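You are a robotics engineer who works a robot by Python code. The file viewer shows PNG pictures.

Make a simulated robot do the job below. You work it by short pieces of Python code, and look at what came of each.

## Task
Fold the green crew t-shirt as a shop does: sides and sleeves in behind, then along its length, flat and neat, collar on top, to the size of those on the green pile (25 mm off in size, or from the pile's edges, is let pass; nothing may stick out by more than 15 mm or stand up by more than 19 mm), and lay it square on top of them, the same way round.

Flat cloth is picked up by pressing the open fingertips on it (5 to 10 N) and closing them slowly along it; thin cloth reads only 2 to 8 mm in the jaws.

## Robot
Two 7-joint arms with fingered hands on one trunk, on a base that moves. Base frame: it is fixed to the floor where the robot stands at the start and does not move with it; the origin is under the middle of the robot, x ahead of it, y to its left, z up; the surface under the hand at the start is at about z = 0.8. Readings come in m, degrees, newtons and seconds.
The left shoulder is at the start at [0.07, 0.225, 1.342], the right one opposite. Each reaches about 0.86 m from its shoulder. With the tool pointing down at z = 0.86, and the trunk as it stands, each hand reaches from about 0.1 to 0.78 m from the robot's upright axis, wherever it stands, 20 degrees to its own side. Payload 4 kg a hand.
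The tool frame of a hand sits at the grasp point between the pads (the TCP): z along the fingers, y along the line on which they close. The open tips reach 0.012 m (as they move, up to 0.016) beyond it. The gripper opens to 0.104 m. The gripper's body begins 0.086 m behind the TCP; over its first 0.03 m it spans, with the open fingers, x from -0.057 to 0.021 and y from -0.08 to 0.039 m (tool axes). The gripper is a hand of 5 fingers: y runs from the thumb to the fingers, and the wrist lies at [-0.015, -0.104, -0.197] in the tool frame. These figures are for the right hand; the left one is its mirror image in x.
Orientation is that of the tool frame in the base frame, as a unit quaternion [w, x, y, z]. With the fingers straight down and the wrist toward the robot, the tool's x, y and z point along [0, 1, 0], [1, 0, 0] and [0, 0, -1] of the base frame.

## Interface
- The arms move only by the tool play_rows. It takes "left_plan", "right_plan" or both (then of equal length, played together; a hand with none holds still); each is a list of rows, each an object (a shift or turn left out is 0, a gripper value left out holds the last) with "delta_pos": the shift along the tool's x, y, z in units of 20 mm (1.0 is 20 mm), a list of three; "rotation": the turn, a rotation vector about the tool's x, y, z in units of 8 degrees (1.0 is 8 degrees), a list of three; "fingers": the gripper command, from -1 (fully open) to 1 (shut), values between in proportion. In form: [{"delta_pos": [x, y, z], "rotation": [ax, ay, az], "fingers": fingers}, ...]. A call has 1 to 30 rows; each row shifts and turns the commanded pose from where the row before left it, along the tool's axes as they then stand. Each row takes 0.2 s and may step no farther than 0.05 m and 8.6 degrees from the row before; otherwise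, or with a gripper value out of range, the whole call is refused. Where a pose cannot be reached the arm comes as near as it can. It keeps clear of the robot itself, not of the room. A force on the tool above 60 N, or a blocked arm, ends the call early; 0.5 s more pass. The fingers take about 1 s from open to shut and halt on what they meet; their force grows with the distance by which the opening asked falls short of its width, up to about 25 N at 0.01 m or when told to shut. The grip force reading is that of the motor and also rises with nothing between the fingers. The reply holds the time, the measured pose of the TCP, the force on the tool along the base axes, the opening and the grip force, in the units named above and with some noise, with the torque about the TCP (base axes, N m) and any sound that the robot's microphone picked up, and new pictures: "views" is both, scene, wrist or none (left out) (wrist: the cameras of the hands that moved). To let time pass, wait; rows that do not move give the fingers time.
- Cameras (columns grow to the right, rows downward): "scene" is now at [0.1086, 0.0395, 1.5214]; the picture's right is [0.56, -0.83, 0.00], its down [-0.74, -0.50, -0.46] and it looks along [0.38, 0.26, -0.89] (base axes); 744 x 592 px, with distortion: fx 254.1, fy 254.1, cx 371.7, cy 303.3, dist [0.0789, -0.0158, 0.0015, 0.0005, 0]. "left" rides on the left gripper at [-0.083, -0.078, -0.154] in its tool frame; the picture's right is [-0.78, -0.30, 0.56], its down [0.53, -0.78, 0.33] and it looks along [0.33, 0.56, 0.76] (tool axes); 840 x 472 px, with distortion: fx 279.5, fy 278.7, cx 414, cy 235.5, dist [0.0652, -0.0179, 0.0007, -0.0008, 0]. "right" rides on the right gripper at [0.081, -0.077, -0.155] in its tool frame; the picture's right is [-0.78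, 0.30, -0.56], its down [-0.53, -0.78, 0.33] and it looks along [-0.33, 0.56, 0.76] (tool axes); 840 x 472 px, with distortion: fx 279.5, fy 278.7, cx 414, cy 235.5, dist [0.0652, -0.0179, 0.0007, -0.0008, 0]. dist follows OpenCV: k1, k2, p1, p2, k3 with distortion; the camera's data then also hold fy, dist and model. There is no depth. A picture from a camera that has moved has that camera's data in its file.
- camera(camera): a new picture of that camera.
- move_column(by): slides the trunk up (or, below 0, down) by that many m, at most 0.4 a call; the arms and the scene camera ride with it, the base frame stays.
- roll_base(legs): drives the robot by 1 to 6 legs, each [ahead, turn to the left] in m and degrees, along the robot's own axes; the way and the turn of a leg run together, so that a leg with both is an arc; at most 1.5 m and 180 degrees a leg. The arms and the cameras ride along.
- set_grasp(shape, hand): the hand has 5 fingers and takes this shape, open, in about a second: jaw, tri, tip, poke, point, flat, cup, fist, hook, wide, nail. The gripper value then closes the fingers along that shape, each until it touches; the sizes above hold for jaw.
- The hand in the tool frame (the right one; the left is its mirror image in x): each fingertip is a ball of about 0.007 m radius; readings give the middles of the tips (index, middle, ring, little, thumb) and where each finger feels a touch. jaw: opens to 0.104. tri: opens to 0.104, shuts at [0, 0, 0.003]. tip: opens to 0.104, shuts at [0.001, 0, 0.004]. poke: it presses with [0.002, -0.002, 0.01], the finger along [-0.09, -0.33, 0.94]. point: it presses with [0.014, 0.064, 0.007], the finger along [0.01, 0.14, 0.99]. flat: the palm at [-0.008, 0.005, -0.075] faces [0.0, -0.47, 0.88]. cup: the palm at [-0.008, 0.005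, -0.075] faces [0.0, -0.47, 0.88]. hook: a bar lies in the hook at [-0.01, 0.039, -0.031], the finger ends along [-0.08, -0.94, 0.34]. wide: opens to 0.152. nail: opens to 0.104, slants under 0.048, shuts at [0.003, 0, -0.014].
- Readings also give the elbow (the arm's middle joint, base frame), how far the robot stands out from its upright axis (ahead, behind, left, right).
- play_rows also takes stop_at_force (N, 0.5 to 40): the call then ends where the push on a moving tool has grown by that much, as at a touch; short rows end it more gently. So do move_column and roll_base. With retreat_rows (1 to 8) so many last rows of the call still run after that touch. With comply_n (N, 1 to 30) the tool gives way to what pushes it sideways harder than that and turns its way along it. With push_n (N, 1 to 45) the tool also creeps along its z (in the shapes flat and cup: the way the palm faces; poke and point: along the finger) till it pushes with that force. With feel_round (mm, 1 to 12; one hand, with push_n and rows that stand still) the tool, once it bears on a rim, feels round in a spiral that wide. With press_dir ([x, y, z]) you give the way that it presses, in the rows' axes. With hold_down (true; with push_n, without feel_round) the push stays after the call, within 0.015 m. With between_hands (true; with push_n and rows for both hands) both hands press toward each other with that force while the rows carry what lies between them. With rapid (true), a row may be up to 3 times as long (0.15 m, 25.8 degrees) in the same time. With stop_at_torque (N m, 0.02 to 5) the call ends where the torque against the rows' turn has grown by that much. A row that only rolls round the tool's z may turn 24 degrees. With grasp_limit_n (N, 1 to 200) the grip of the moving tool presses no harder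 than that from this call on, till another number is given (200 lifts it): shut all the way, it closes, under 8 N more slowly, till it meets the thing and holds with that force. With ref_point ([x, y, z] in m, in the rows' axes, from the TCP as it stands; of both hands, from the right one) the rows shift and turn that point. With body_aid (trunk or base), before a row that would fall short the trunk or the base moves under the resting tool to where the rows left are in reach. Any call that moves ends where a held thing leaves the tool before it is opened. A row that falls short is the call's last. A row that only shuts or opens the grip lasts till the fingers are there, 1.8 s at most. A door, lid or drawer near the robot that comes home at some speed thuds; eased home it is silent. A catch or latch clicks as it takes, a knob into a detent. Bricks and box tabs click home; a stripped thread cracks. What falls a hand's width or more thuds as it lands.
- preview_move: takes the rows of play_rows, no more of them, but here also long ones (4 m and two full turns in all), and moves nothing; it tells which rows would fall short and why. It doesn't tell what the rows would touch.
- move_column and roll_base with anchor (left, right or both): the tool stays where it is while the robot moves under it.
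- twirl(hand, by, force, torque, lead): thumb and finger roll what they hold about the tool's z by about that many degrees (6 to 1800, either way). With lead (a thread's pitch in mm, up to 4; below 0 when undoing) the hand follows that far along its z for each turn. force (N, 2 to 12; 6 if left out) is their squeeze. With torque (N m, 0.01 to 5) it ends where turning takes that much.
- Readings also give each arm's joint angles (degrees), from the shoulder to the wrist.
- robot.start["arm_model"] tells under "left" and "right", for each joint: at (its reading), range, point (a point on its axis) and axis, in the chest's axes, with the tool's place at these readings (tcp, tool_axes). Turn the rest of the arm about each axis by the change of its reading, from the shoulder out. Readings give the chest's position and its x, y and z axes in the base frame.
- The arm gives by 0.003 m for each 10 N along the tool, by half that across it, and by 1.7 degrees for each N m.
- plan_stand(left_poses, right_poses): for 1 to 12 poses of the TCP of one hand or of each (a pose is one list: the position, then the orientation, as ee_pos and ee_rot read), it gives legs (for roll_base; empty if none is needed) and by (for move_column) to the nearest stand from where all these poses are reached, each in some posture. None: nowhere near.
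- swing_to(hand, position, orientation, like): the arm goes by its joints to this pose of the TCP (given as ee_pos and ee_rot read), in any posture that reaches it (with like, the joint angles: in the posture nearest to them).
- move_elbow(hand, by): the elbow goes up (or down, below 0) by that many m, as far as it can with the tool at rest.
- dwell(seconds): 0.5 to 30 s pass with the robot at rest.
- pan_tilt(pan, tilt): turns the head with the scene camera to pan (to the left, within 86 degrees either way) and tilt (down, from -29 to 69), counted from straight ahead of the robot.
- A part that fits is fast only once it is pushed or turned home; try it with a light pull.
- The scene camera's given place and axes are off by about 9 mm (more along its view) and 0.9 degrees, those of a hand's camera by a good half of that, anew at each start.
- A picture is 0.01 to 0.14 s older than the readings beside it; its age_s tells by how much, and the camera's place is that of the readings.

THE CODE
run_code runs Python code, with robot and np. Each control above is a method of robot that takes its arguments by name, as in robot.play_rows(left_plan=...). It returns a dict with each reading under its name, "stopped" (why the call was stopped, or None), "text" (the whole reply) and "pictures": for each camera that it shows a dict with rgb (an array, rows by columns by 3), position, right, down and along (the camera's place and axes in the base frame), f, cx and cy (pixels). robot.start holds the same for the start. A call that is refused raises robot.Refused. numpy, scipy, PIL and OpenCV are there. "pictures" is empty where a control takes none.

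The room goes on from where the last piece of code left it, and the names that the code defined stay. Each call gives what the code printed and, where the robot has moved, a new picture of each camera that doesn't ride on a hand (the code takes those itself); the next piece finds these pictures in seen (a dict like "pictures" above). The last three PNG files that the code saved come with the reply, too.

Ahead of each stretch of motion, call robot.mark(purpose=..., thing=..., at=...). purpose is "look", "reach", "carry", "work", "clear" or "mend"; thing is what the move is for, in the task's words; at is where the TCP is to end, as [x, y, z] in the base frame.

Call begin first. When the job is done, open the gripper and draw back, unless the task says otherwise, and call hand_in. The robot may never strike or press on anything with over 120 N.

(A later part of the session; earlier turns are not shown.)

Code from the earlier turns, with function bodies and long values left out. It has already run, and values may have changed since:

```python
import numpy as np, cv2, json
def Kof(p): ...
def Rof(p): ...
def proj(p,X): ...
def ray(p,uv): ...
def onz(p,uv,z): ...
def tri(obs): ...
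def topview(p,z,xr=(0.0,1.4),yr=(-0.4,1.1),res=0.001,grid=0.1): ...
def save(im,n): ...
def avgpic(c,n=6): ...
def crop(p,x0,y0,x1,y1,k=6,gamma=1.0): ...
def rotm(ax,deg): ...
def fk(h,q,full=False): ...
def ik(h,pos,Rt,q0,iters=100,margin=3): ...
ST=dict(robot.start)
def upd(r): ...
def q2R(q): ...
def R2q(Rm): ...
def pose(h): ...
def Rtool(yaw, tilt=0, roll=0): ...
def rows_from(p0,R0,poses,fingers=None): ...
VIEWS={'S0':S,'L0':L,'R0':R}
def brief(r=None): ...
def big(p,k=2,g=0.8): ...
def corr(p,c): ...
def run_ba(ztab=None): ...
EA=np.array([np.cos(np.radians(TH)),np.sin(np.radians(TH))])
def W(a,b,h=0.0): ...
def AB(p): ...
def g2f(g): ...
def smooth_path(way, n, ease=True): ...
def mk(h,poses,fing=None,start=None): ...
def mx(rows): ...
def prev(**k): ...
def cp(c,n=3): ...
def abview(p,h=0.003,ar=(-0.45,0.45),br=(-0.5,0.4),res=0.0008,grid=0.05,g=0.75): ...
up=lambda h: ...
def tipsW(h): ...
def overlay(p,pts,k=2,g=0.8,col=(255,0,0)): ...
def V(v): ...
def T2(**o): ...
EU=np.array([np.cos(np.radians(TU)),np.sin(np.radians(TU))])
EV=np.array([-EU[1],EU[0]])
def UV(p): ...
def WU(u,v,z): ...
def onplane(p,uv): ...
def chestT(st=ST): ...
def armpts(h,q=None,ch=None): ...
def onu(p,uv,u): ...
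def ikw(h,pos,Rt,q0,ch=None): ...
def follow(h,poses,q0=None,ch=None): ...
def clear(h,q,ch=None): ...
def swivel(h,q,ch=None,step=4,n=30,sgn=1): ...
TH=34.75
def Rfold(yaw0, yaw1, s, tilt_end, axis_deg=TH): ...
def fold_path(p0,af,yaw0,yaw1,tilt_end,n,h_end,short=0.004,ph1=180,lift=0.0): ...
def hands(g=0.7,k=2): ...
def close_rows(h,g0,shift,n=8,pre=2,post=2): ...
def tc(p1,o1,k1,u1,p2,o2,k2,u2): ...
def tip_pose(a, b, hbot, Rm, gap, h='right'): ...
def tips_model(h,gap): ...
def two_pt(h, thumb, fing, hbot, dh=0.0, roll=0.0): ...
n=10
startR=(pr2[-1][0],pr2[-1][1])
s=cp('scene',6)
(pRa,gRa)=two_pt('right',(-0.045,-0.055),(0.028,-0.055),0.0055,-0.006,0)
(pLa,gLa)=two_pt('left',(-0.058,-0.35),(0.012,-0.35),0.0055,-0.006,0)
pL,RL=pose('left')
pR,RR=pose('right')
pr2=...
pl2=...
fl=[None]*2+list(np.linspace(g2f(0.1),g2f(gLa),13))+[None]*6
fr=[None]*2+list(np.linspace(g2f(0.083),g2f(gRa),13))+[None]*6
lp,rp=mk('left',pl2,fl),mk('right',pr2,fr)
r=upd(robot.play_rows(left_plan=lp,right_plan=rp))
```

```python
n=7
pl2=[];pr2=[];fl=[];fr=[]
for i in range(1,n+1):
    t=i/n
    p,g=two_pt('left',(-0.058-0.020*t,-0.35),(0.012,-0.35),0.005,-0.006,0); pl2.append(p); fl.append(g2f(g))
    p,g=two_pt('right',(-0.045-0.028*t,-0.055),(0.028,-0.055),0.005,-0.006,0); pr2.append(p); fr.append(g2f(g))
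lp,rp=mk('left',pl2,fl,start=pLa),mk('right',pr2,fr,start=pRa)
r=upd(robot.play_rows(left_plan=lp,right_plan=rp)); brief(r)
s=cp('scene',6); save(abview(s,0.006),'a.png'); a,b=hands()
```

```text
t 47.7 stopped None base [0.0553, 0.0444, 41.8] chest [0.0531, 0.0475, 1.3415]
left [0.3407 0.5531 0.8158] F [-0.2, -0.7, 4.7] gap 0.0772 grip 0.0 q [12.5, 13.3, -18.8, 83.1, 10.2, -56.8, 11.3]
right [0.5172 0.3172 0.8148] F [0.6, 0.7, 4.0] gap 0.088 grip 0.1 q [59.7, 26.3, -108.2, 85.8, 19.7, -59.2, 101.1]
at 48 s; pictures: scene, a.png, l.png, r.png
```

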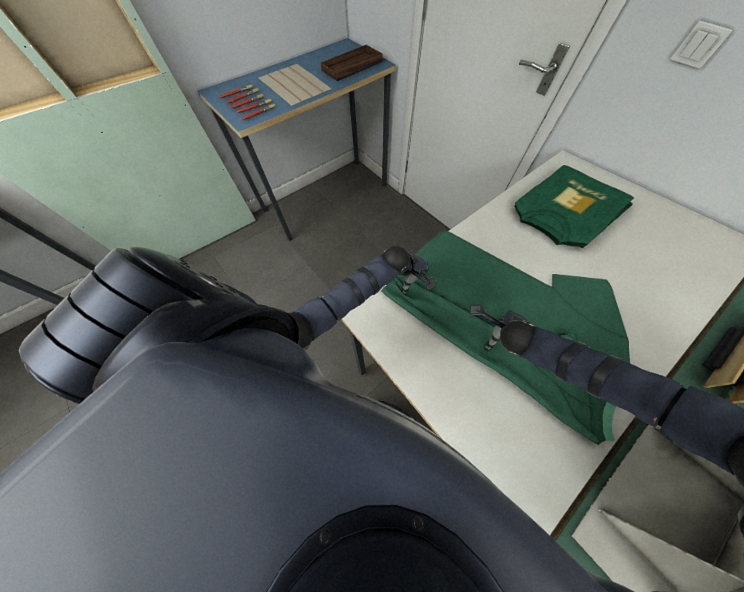

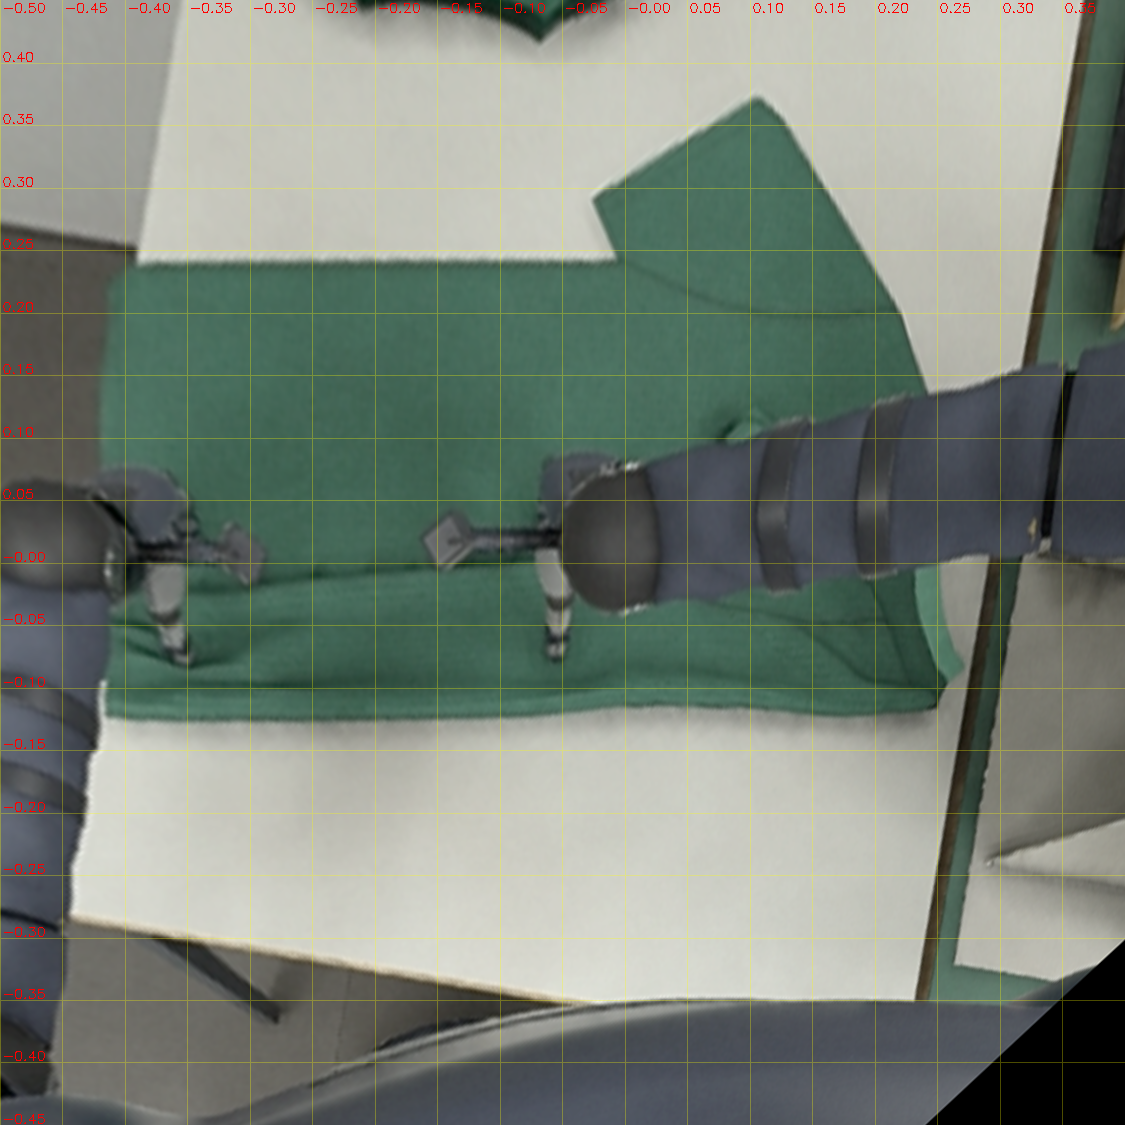

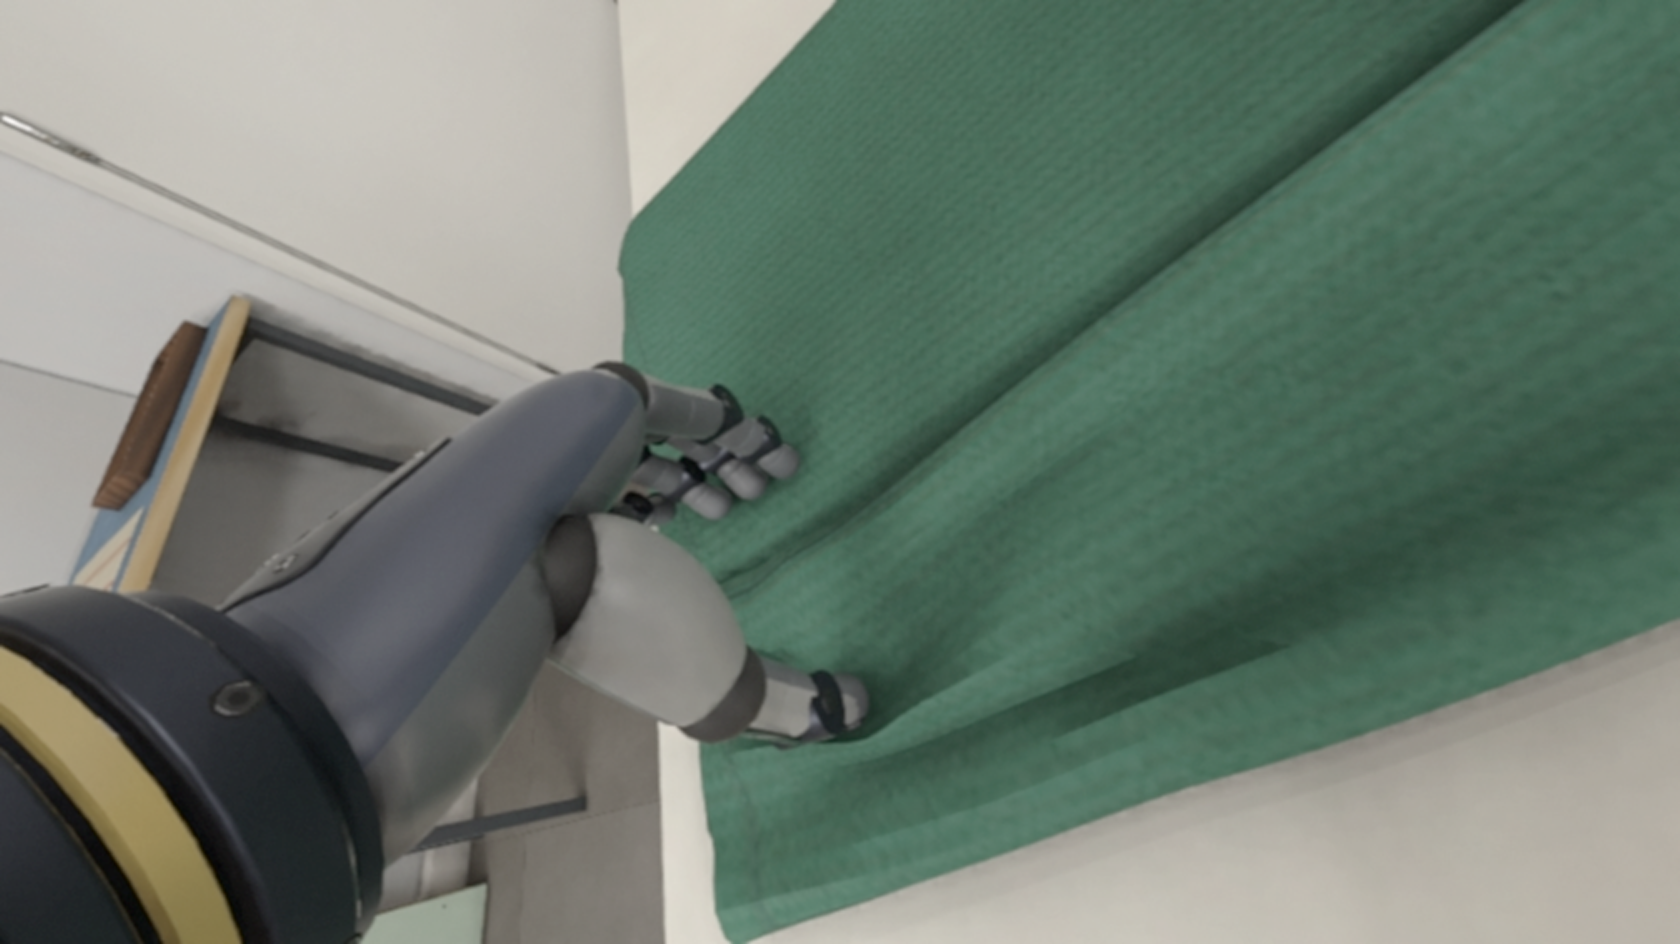

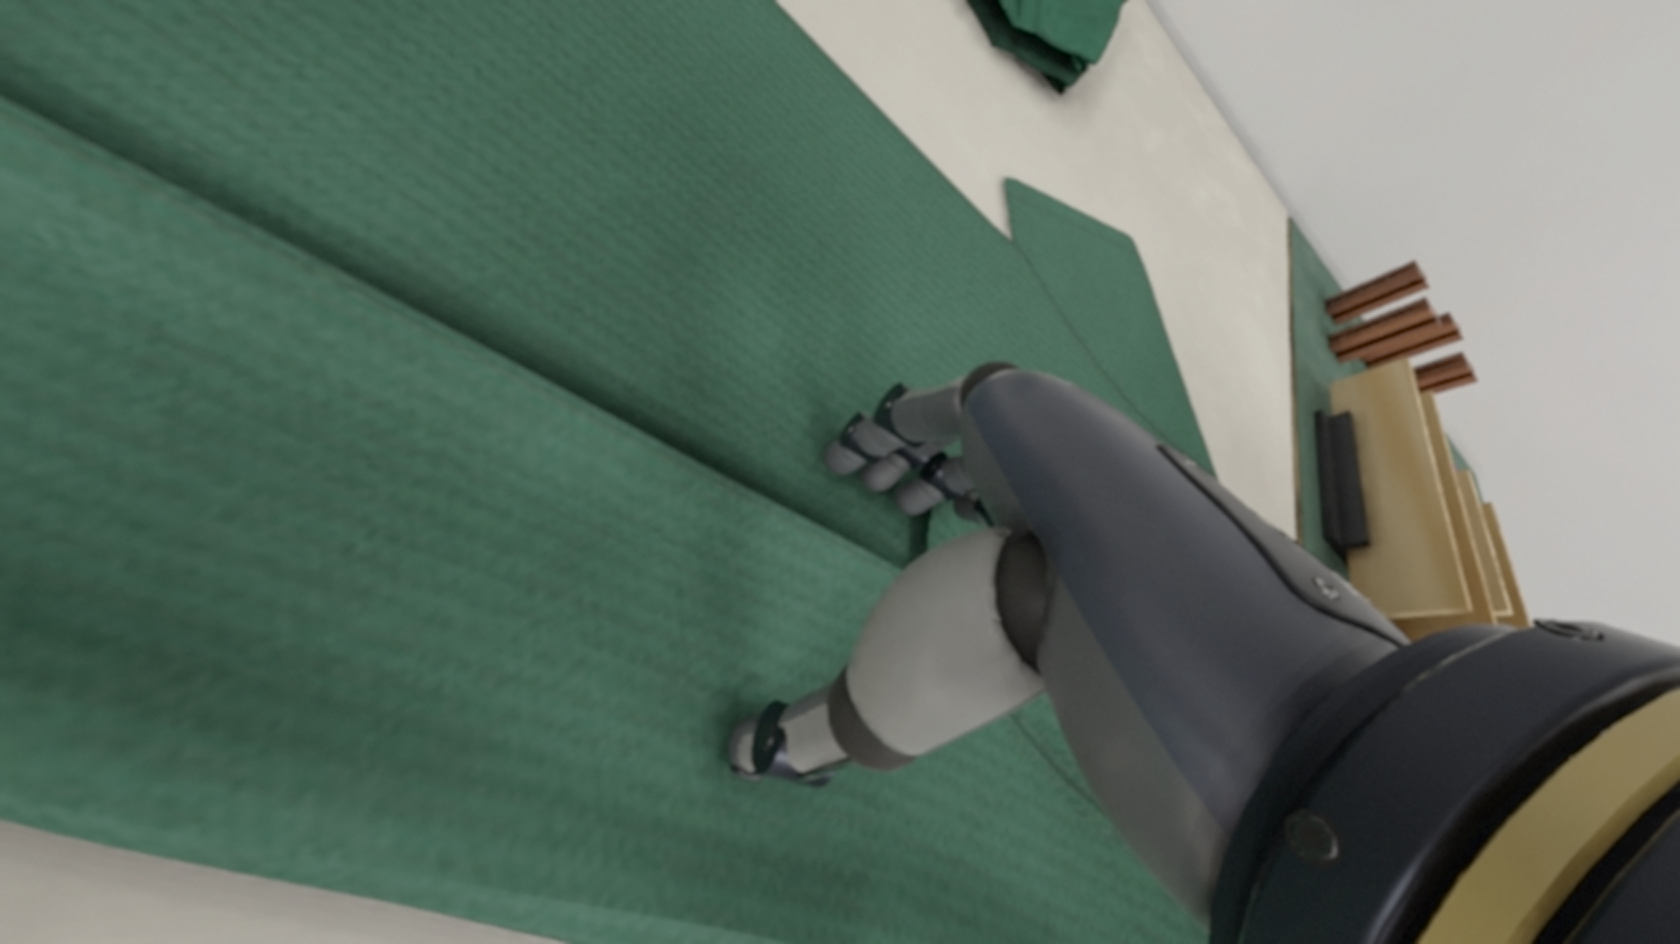

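```python
p=V('L1'); c=np.array([0.054,0.048]); th=np.radians(np.arange(0,360,3))
im=big(p,2,0.6).copy()
for z,col in((0.06,(255,0,0)),(0.2,(0,255,0))):
    for u in proj(p,np.c_[c[0]+0.27*np.cos(th),c[1]+0.27*np.sin(th),np.full(len(th),z)]): cv2.circle(im,tuple(int(x) for x in u*2),2,col,-1)
save(im[400:,900:],'a.png')
print('NL leg',np.round(UV(onz(V('L1'),(1186/2,664/2),0.0)[0]),3),np.round(UV(onz(V('S1'),(727/2,749/2),0.0)[0]),3))
print('NR legs',np.round(UV(onz(V('S0'),[(845/2,812/2),(875/2,818/2),(1060/2,850/2)],0.0)),3))
print('robot',UV(np.array([0.054,0.048,0])))
save(crop(V('S0'),390,360,500,430,8,0.5),'b.png')
```

```text
NL leg [0.308 0.392 0.   ] [0.31  0.389 0.   ]
NR legs [[ 0.307 -0.238  0.   ]
 [ 0.305 -0.32   0.   ]
 [ 0.31  -0.791  0.   ]]
robot [0.06929807 0.02043962 0.        ]
at 48 s; pictures: a.png, b.png
```

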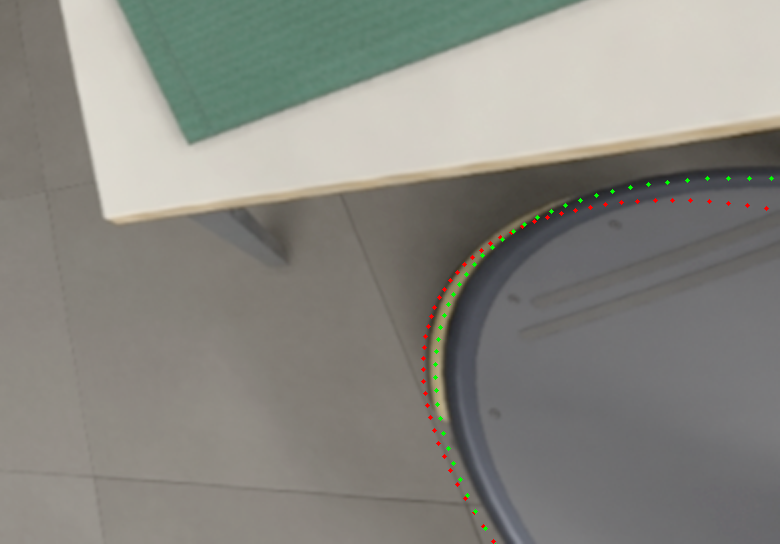

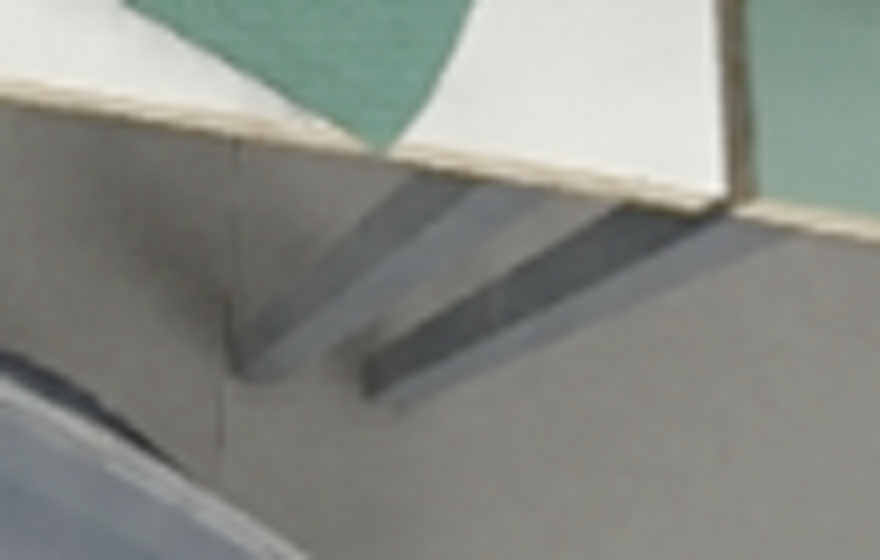

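```python
pL,RL=pose('left');pR,RR=pose('right')
robot.mark(purpose='clear',thing='green crew t-shirt, near side',at=[float(x) for x in pR+up(0.07)])
def play(lposes=None,rposes=None,fl=None,fr=None,**kw):
    k={}
    if lposes: k['left_plan']=mk('left',lposes,fl)
    if rposes: k['right_plan']=mk('right',rposes,fr)
    r=upd(robot.play_rows(**k,**kw)); return r
pl2=smooth_path([(pL,RL),(pL+up(0.03),RL),(W(-0.01,-0.355,0.10),Rtool(TH))],7)
pr2=smooth_path([(pR,RR),(pR+up(0.03),RR),(W(0.02,-0.03,0.10),Rtool(TH-4))],7)
r=play(pl2,pr2,g2f(0.084),g2f(0.094)); brief(r)
for q in swivel('right',ST['right_joint angles'],step=16,n=12,sgn=1):
    print(np.round(q),np.round(UV(armpts('right',q)[3]),3),round(clear('right',q),3))
print(UV(ST['right_elbow']))
s=cp('scene',6); save(abview(s,0.006),'a.png')
```

```text
t 49.5 stopped None base [0.0553, 0.0444, 41.8] chest [0.0542, 0.0482, 1.3429]
left [0.3571 0.5709 0.8982] F [0.0, -0.1, 0.8] gap 0.0841 grip 0.2 q [16.9, 14.6, -17.5, 92.0, 11.7, -68.0, 11.5]
right [0.5676 0.3198 0.8991] F [0.3, 1.0, -0.9] gap 0.0923 grip 0.2 q [67.8, 32.7, -104.1, 93.1, 27.8, -64.1, 96.0]
[ 60.  34. -93.  93.  24. -67.  89.] [ 0.485 -0.264  1.199] 0.161
[ 52.  33. -82.  93.  21. -70.  82.] [ 0.466 -0.269  1.169] 0.133
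[ 44.  32. -71.  93.  17. -72.  75.] [ 0.445 -0.267  1.139] 0.111
[ 37.  29. -60.  93.  12. -74.  68.] [ 0.421 -0.261  1.111] 0.099
[ 30.  25. -50.  93.   8. -75.  60.] [ 0.395 -0.248  1.085] 0.101
[ 24.  20. -40.  93.   2. -76.  51.] [ 0.367 -0.228  1.062] 0.117
[ 20.  13. -31.  93.  -3. -76.  43.] [ 0.339 -0.201  1.044] 0.147
[ 16.   6. -22.  93.  -8. -75.  34.] [ 0.312 -0.169  1.032] 0.186
[ 14.  -2. -14.  93. -14. -73.  25.] [ 0.288 -0.132  1.027] 0.226
[ 12. -10.  -5.  93. -19. -71.  16.] [ 0.267 -0.091  1.03 ] 0.264
[ 12. -19.   3.  93. -24. -68.   7.] [ 0.252 -0.05   1.041] 0.296
[ 12. -23.   8.  93. -26. -66.   3.] [ 0.246 -0.03   1.049] 0.31
[ 0.50127456 -0.25467002  1.23      ]
at 50 s; pictures: scene, a.png
```

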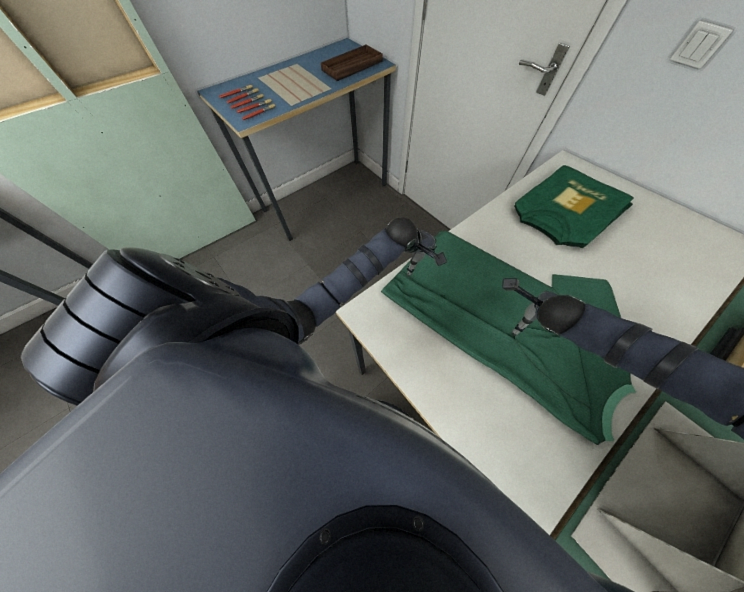

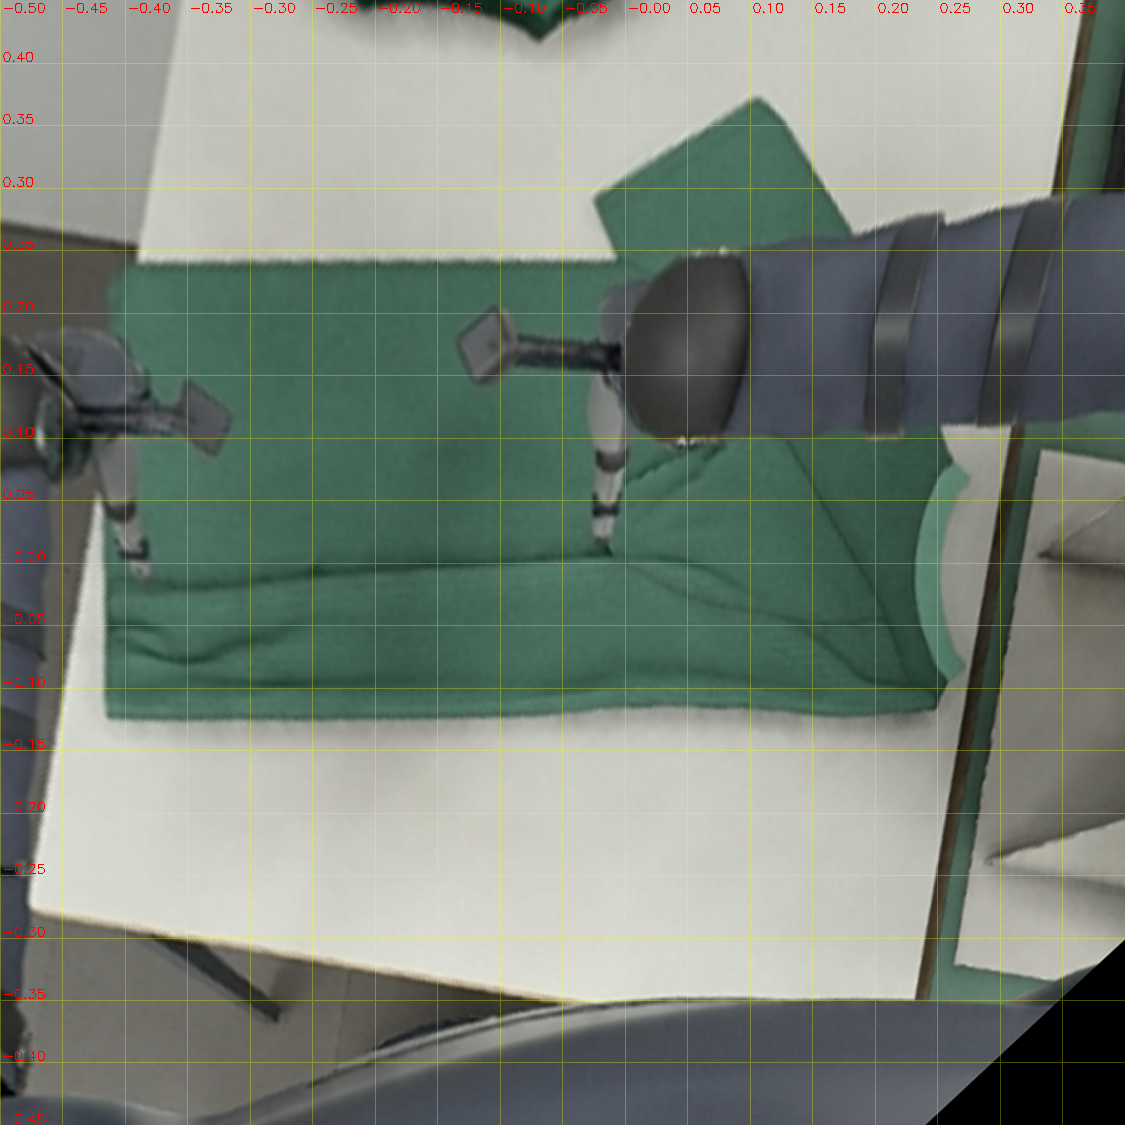

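```python
robot.mark(purpose='reach',thing='green crew t-shirt, far hem corner and far sleeve',at=[float(x) for x in W(0.345,0.10,0.013)])
r=upd(robot.roll_base(legs=[[0.165,0]])); brief(r)
print(min(clear('right',q) for q in swivel('right',ST['right_joint angles'],step=16,n=8,sgn=1)))
if r['stopped'] is None:
    r=upd(robot.move_elbow(hand='right',by=-0.19)); brief(r); print(UV(ST['right_elbow']),clear('right',ST['right_joint angles']))
VIEWS['S3']=avgpic('scene',6);VIEWS['R3']=avgpic('right',4);VIEWS['L3']=avgpic('left',4)
s=V('S3'); save(abview(s,0.003),'a.png'); save(big(V('R3')),'r.png'); save(big(V('L3')),'l.png')
```

```text
t 54.4 stopped stopped in leg 1: the robot was blocked (the scanner: something stands in the base's way); the commanded pose is now the measured one base [0.1282, 0.115, 41.8] chest [0.1267, 0.1133, 1.3429]
left [0.4296 0.6357 0.8983] F [0.4, -0.4, 1.0] gap 0.0841 grip 0.1 q [16.8, 14.6, -17.5, 92.1, 11.7, -68.0, 11.5]
right [0.6404 0.3851 0.8989] F [1.1, 0.2, 0.0] gap 0.0923 grip 0.1 q [67.8, 32.7, -104.1, 93.0, 27.7, -64.1, 96.0]
0.1239372204564505
at 54 s; pictures: scene, a.png, r.png, l.png
```

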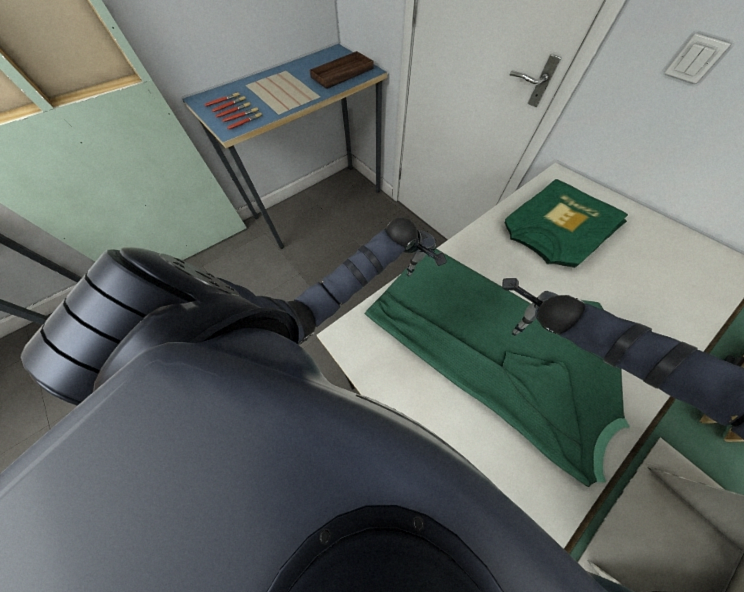

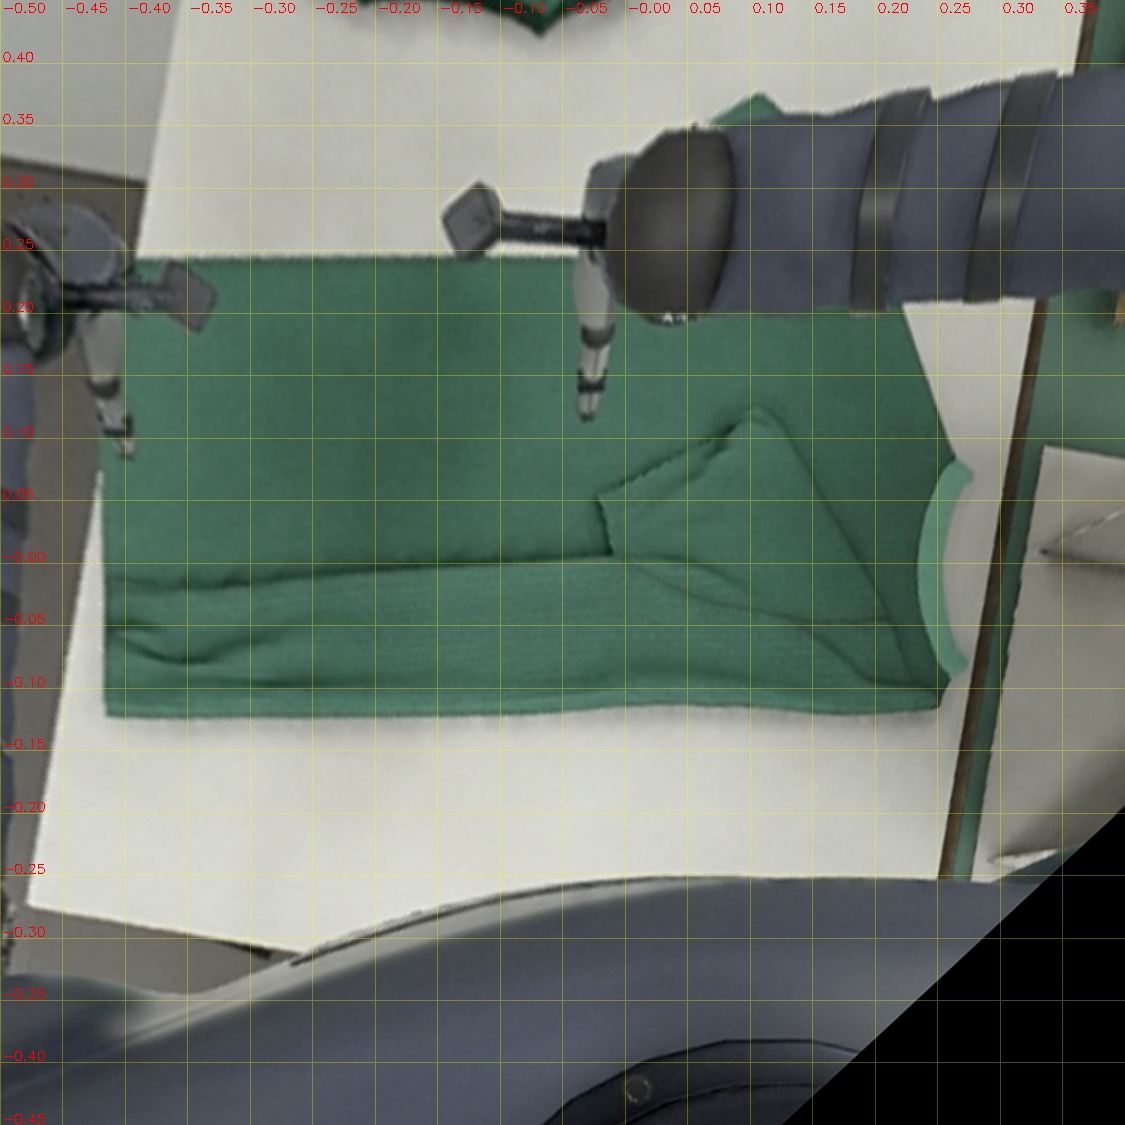

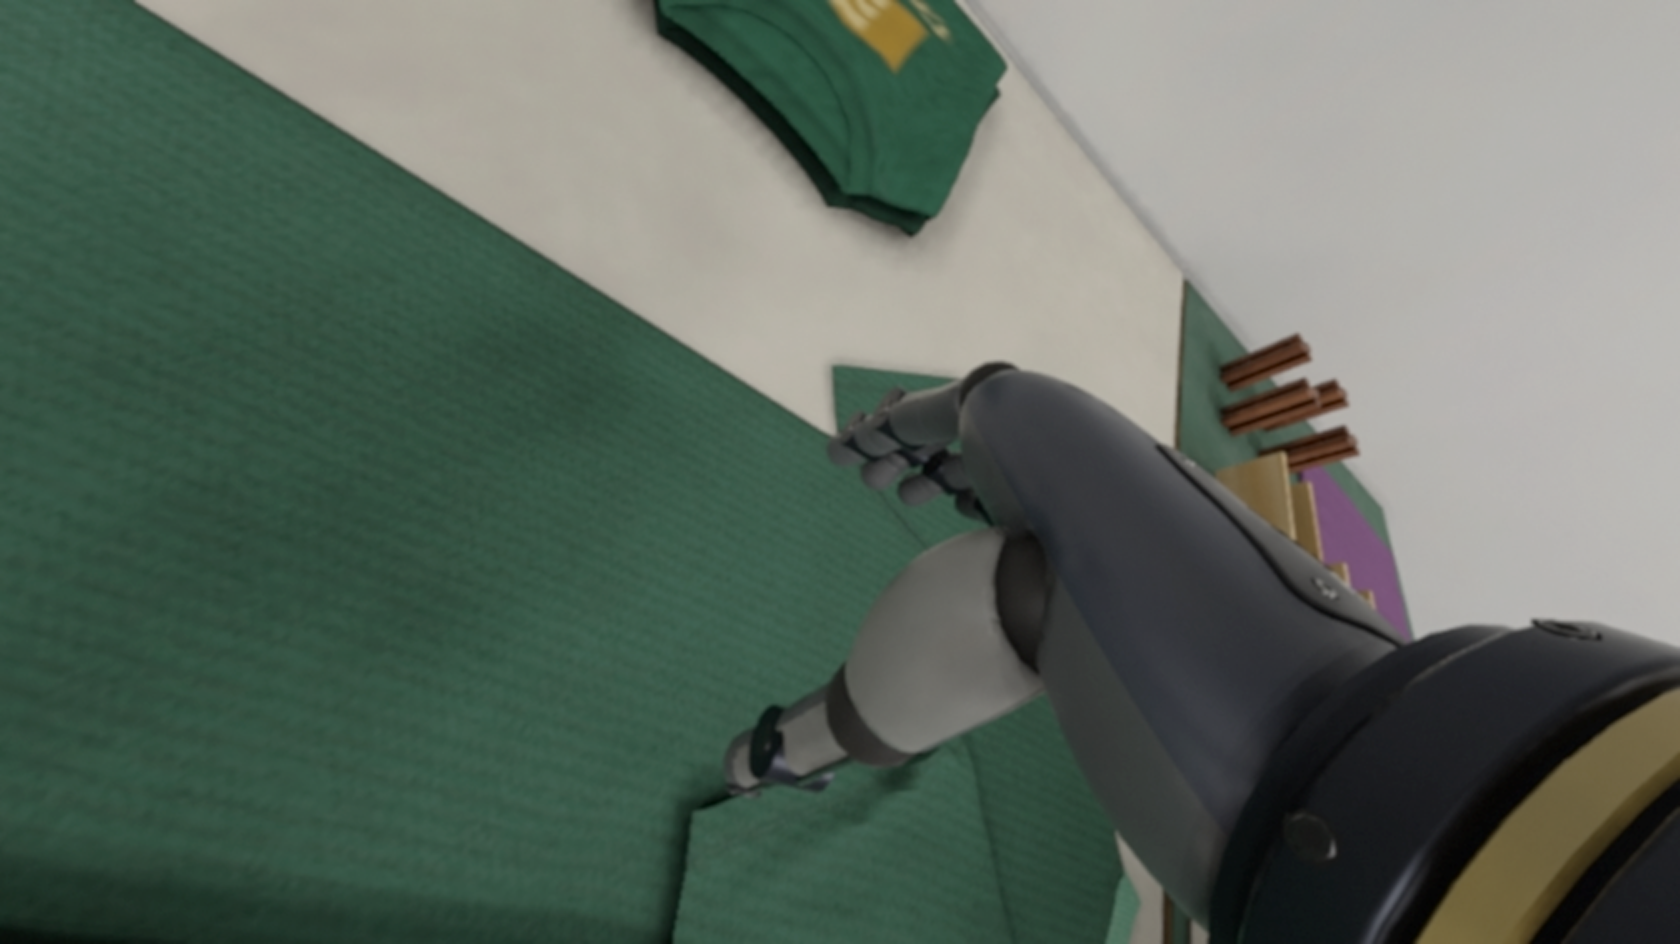

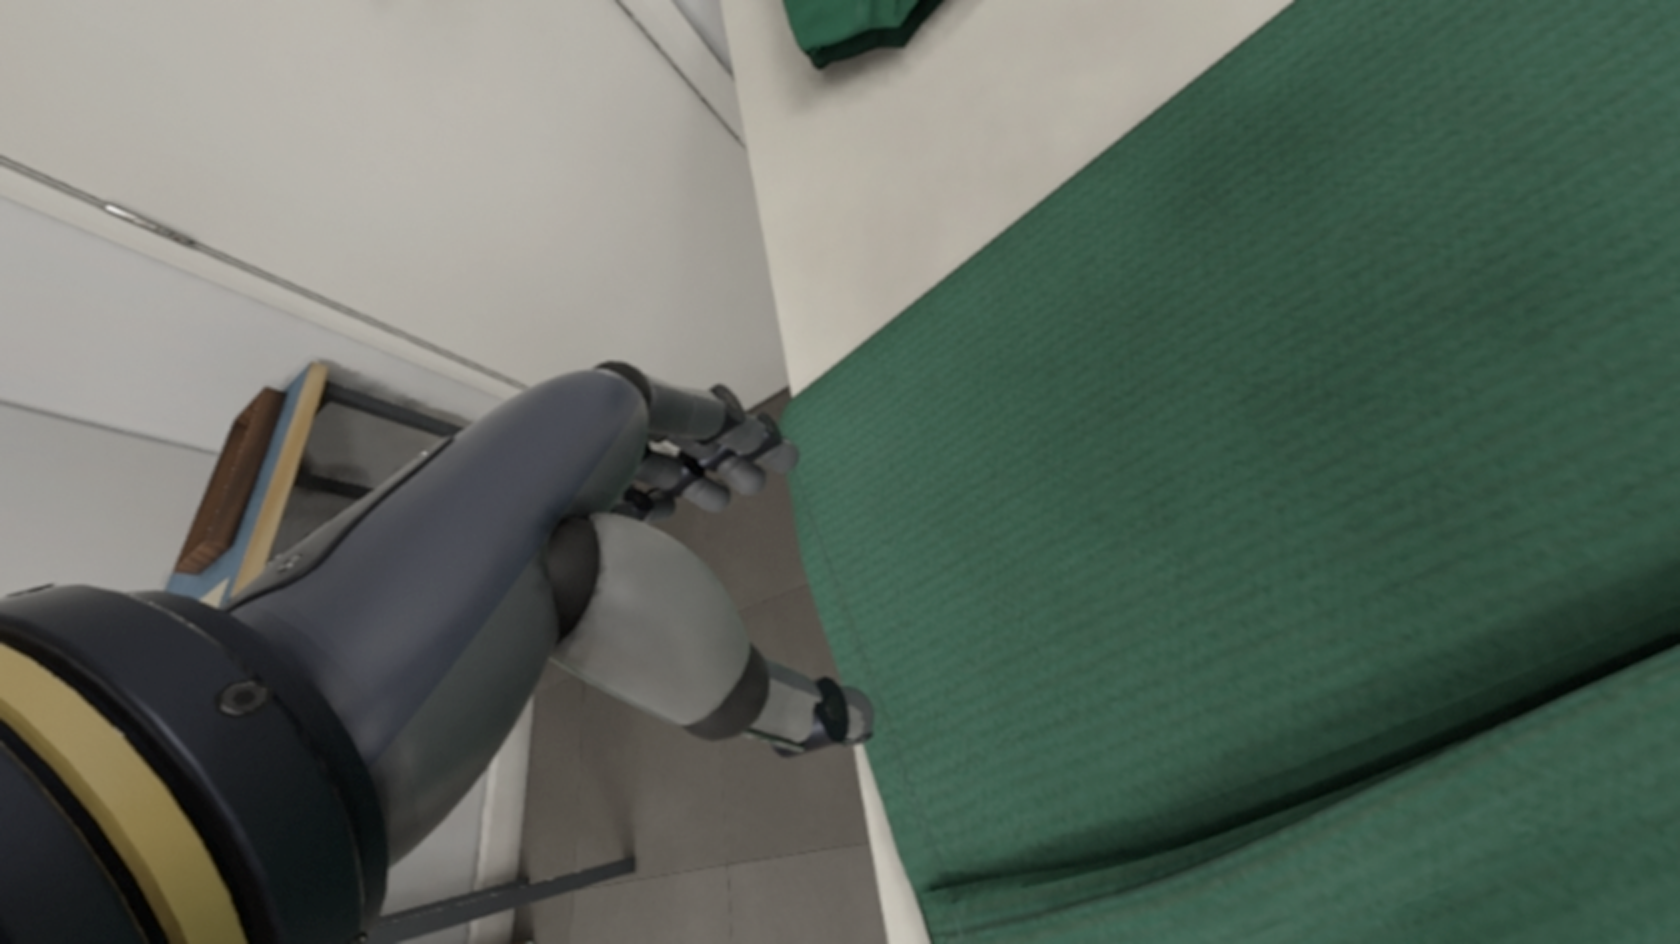

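```python
def uvview(p,z,ur=(0.92,1.48),vr=(0.02,0.5),res=0.0005,grid=0.05,g=0.7):
    Us=np.arange(ur[1],ur[0],-res); Vs=np.arange(vr[1],vr[0],-res); Vv,U=np.meshgrid(Vs,Us)
    Pw=np.c_[U.reshape(-1,1)*EU+Vv.reshape(-1,1)*EV,np.full(U.size,z)]
    uv=proj(p,Pw).astype(np.float32)
    im=cv2.remap((255*(p['rgb']/255.)**g).astype(np.uint8),uv[:,0].reshape(U.shape),uv[:,1].reshape(U.shape),cv2.INTER_CUBIC)
    ov=im.copy()
    for x in np.arange(np.ceil(ur[0]/grid)*grid,ur[1],grid):
        r=int(round((ur[1]-x)/res)); cv2.line(ov,(0,r),(im.shape[1],r),(255,255,0),1)
        for I in(im,ov): cv2.putText(I,'%.2f'%x,(2,r-2),0,0.45,(255,0,0),1)
    for y in np.arange(np.ceil(vr[0]/grid)*grid,vr[1],grid):
        c=int(round((vr[1]-y)/res)); cv2.line(ov,(c,0),(c,im.shape[0]),(255,255,0),1)
        for I in(im,ov): cv2.putText(I,'%.2f'%y,(c+2,12),0,0.45,(255,0,0),1)
    return cv2.addWeighted(im,0.7,ov,0.3,0)
save(np.hstack([uvview(V('S3'),0.834),uvview(V('R1'),0.834)]),'a.png')
dirv=np.array([0.979,0.206]); tip=np.array([0.374,0.107])
(gRp,gRg)=two_pt('right',tip-0.068*dirv+[0,-0.0025],tip-0.0136*dirv+[0,-0.0025],0.002)
(gLp,gLg)=two_pt('left',(0.243-0.062,-0.362),(0.243-0.0076,-0.362),0.002)
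c0,Rc=chestT()
qn=swivel('right',ST['right_joint angles'],step=16,n=7,sgn=1)[-1]
for dz in(-0.13,-0.17):
  ch=(c0+up(dz),Rc)
  for h,g,q0,y0,y1 in(('right',gRp,qn,TH-12,TH+10),('left',gLp,ST['left_joint angles'],TH,TH)):
    p1=g[0]-0.02*np.r_[EA,0]
    path=[pose(h)]+smooth_path([pose(h),(g[0]+up(0.04),g[1]),g],10)+fold_path(p1,0.135,y0,y1,45,16,0.05)
    res=follow(h,path,q0,ch)
    print(dz,h,'err',round(max(e for q,e in res),4),'clear',round(min(clear(h,q,ch) for q,e in res),3),'elbow z',round(min(armpts(h,q,ch)[3][2] for q,e in res),3),np.round(res[10][0]),np.round(res[-1][0]),np.round(UV(armpts(h,res[-1][0],ch)[3]),2))
```

```text
-0.13 right err 0.0005 clear 0.078 elbow z 0.937 [ 54.  12. -21.  36.   7. -52.  28.] [-41.  11.   2. 128. -41.  -8.  44.] [ 0.12 -0.26  0.96]
-0.13 left err 0.0 clear 0.676 elbow z 0.888 [ 38.   8. -19.  67.  13. -62.   8.] [ -5.  11.  -9. 106.  -7. -18.  17.] [0.14 0.34 0.89]
-0.17 right err 0.0258 clear 0.111 elbow z 0.855 [ 54.  13. -20.  44.   7. -59.  27.] [-38. -13.  16. 136.  53. -24. -61.] [ 0.1  -0.13  0.91]
-0.17 left err 0.0001 clear 0.669 elbow z 0.85 [ 39.   9. -18.  72.  14. -69.   8.] [ -4.  13. -10. 112.  -5. -25.  17.] [0.14 0.35 0.85]
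at 54 s; pictures: a.png
```

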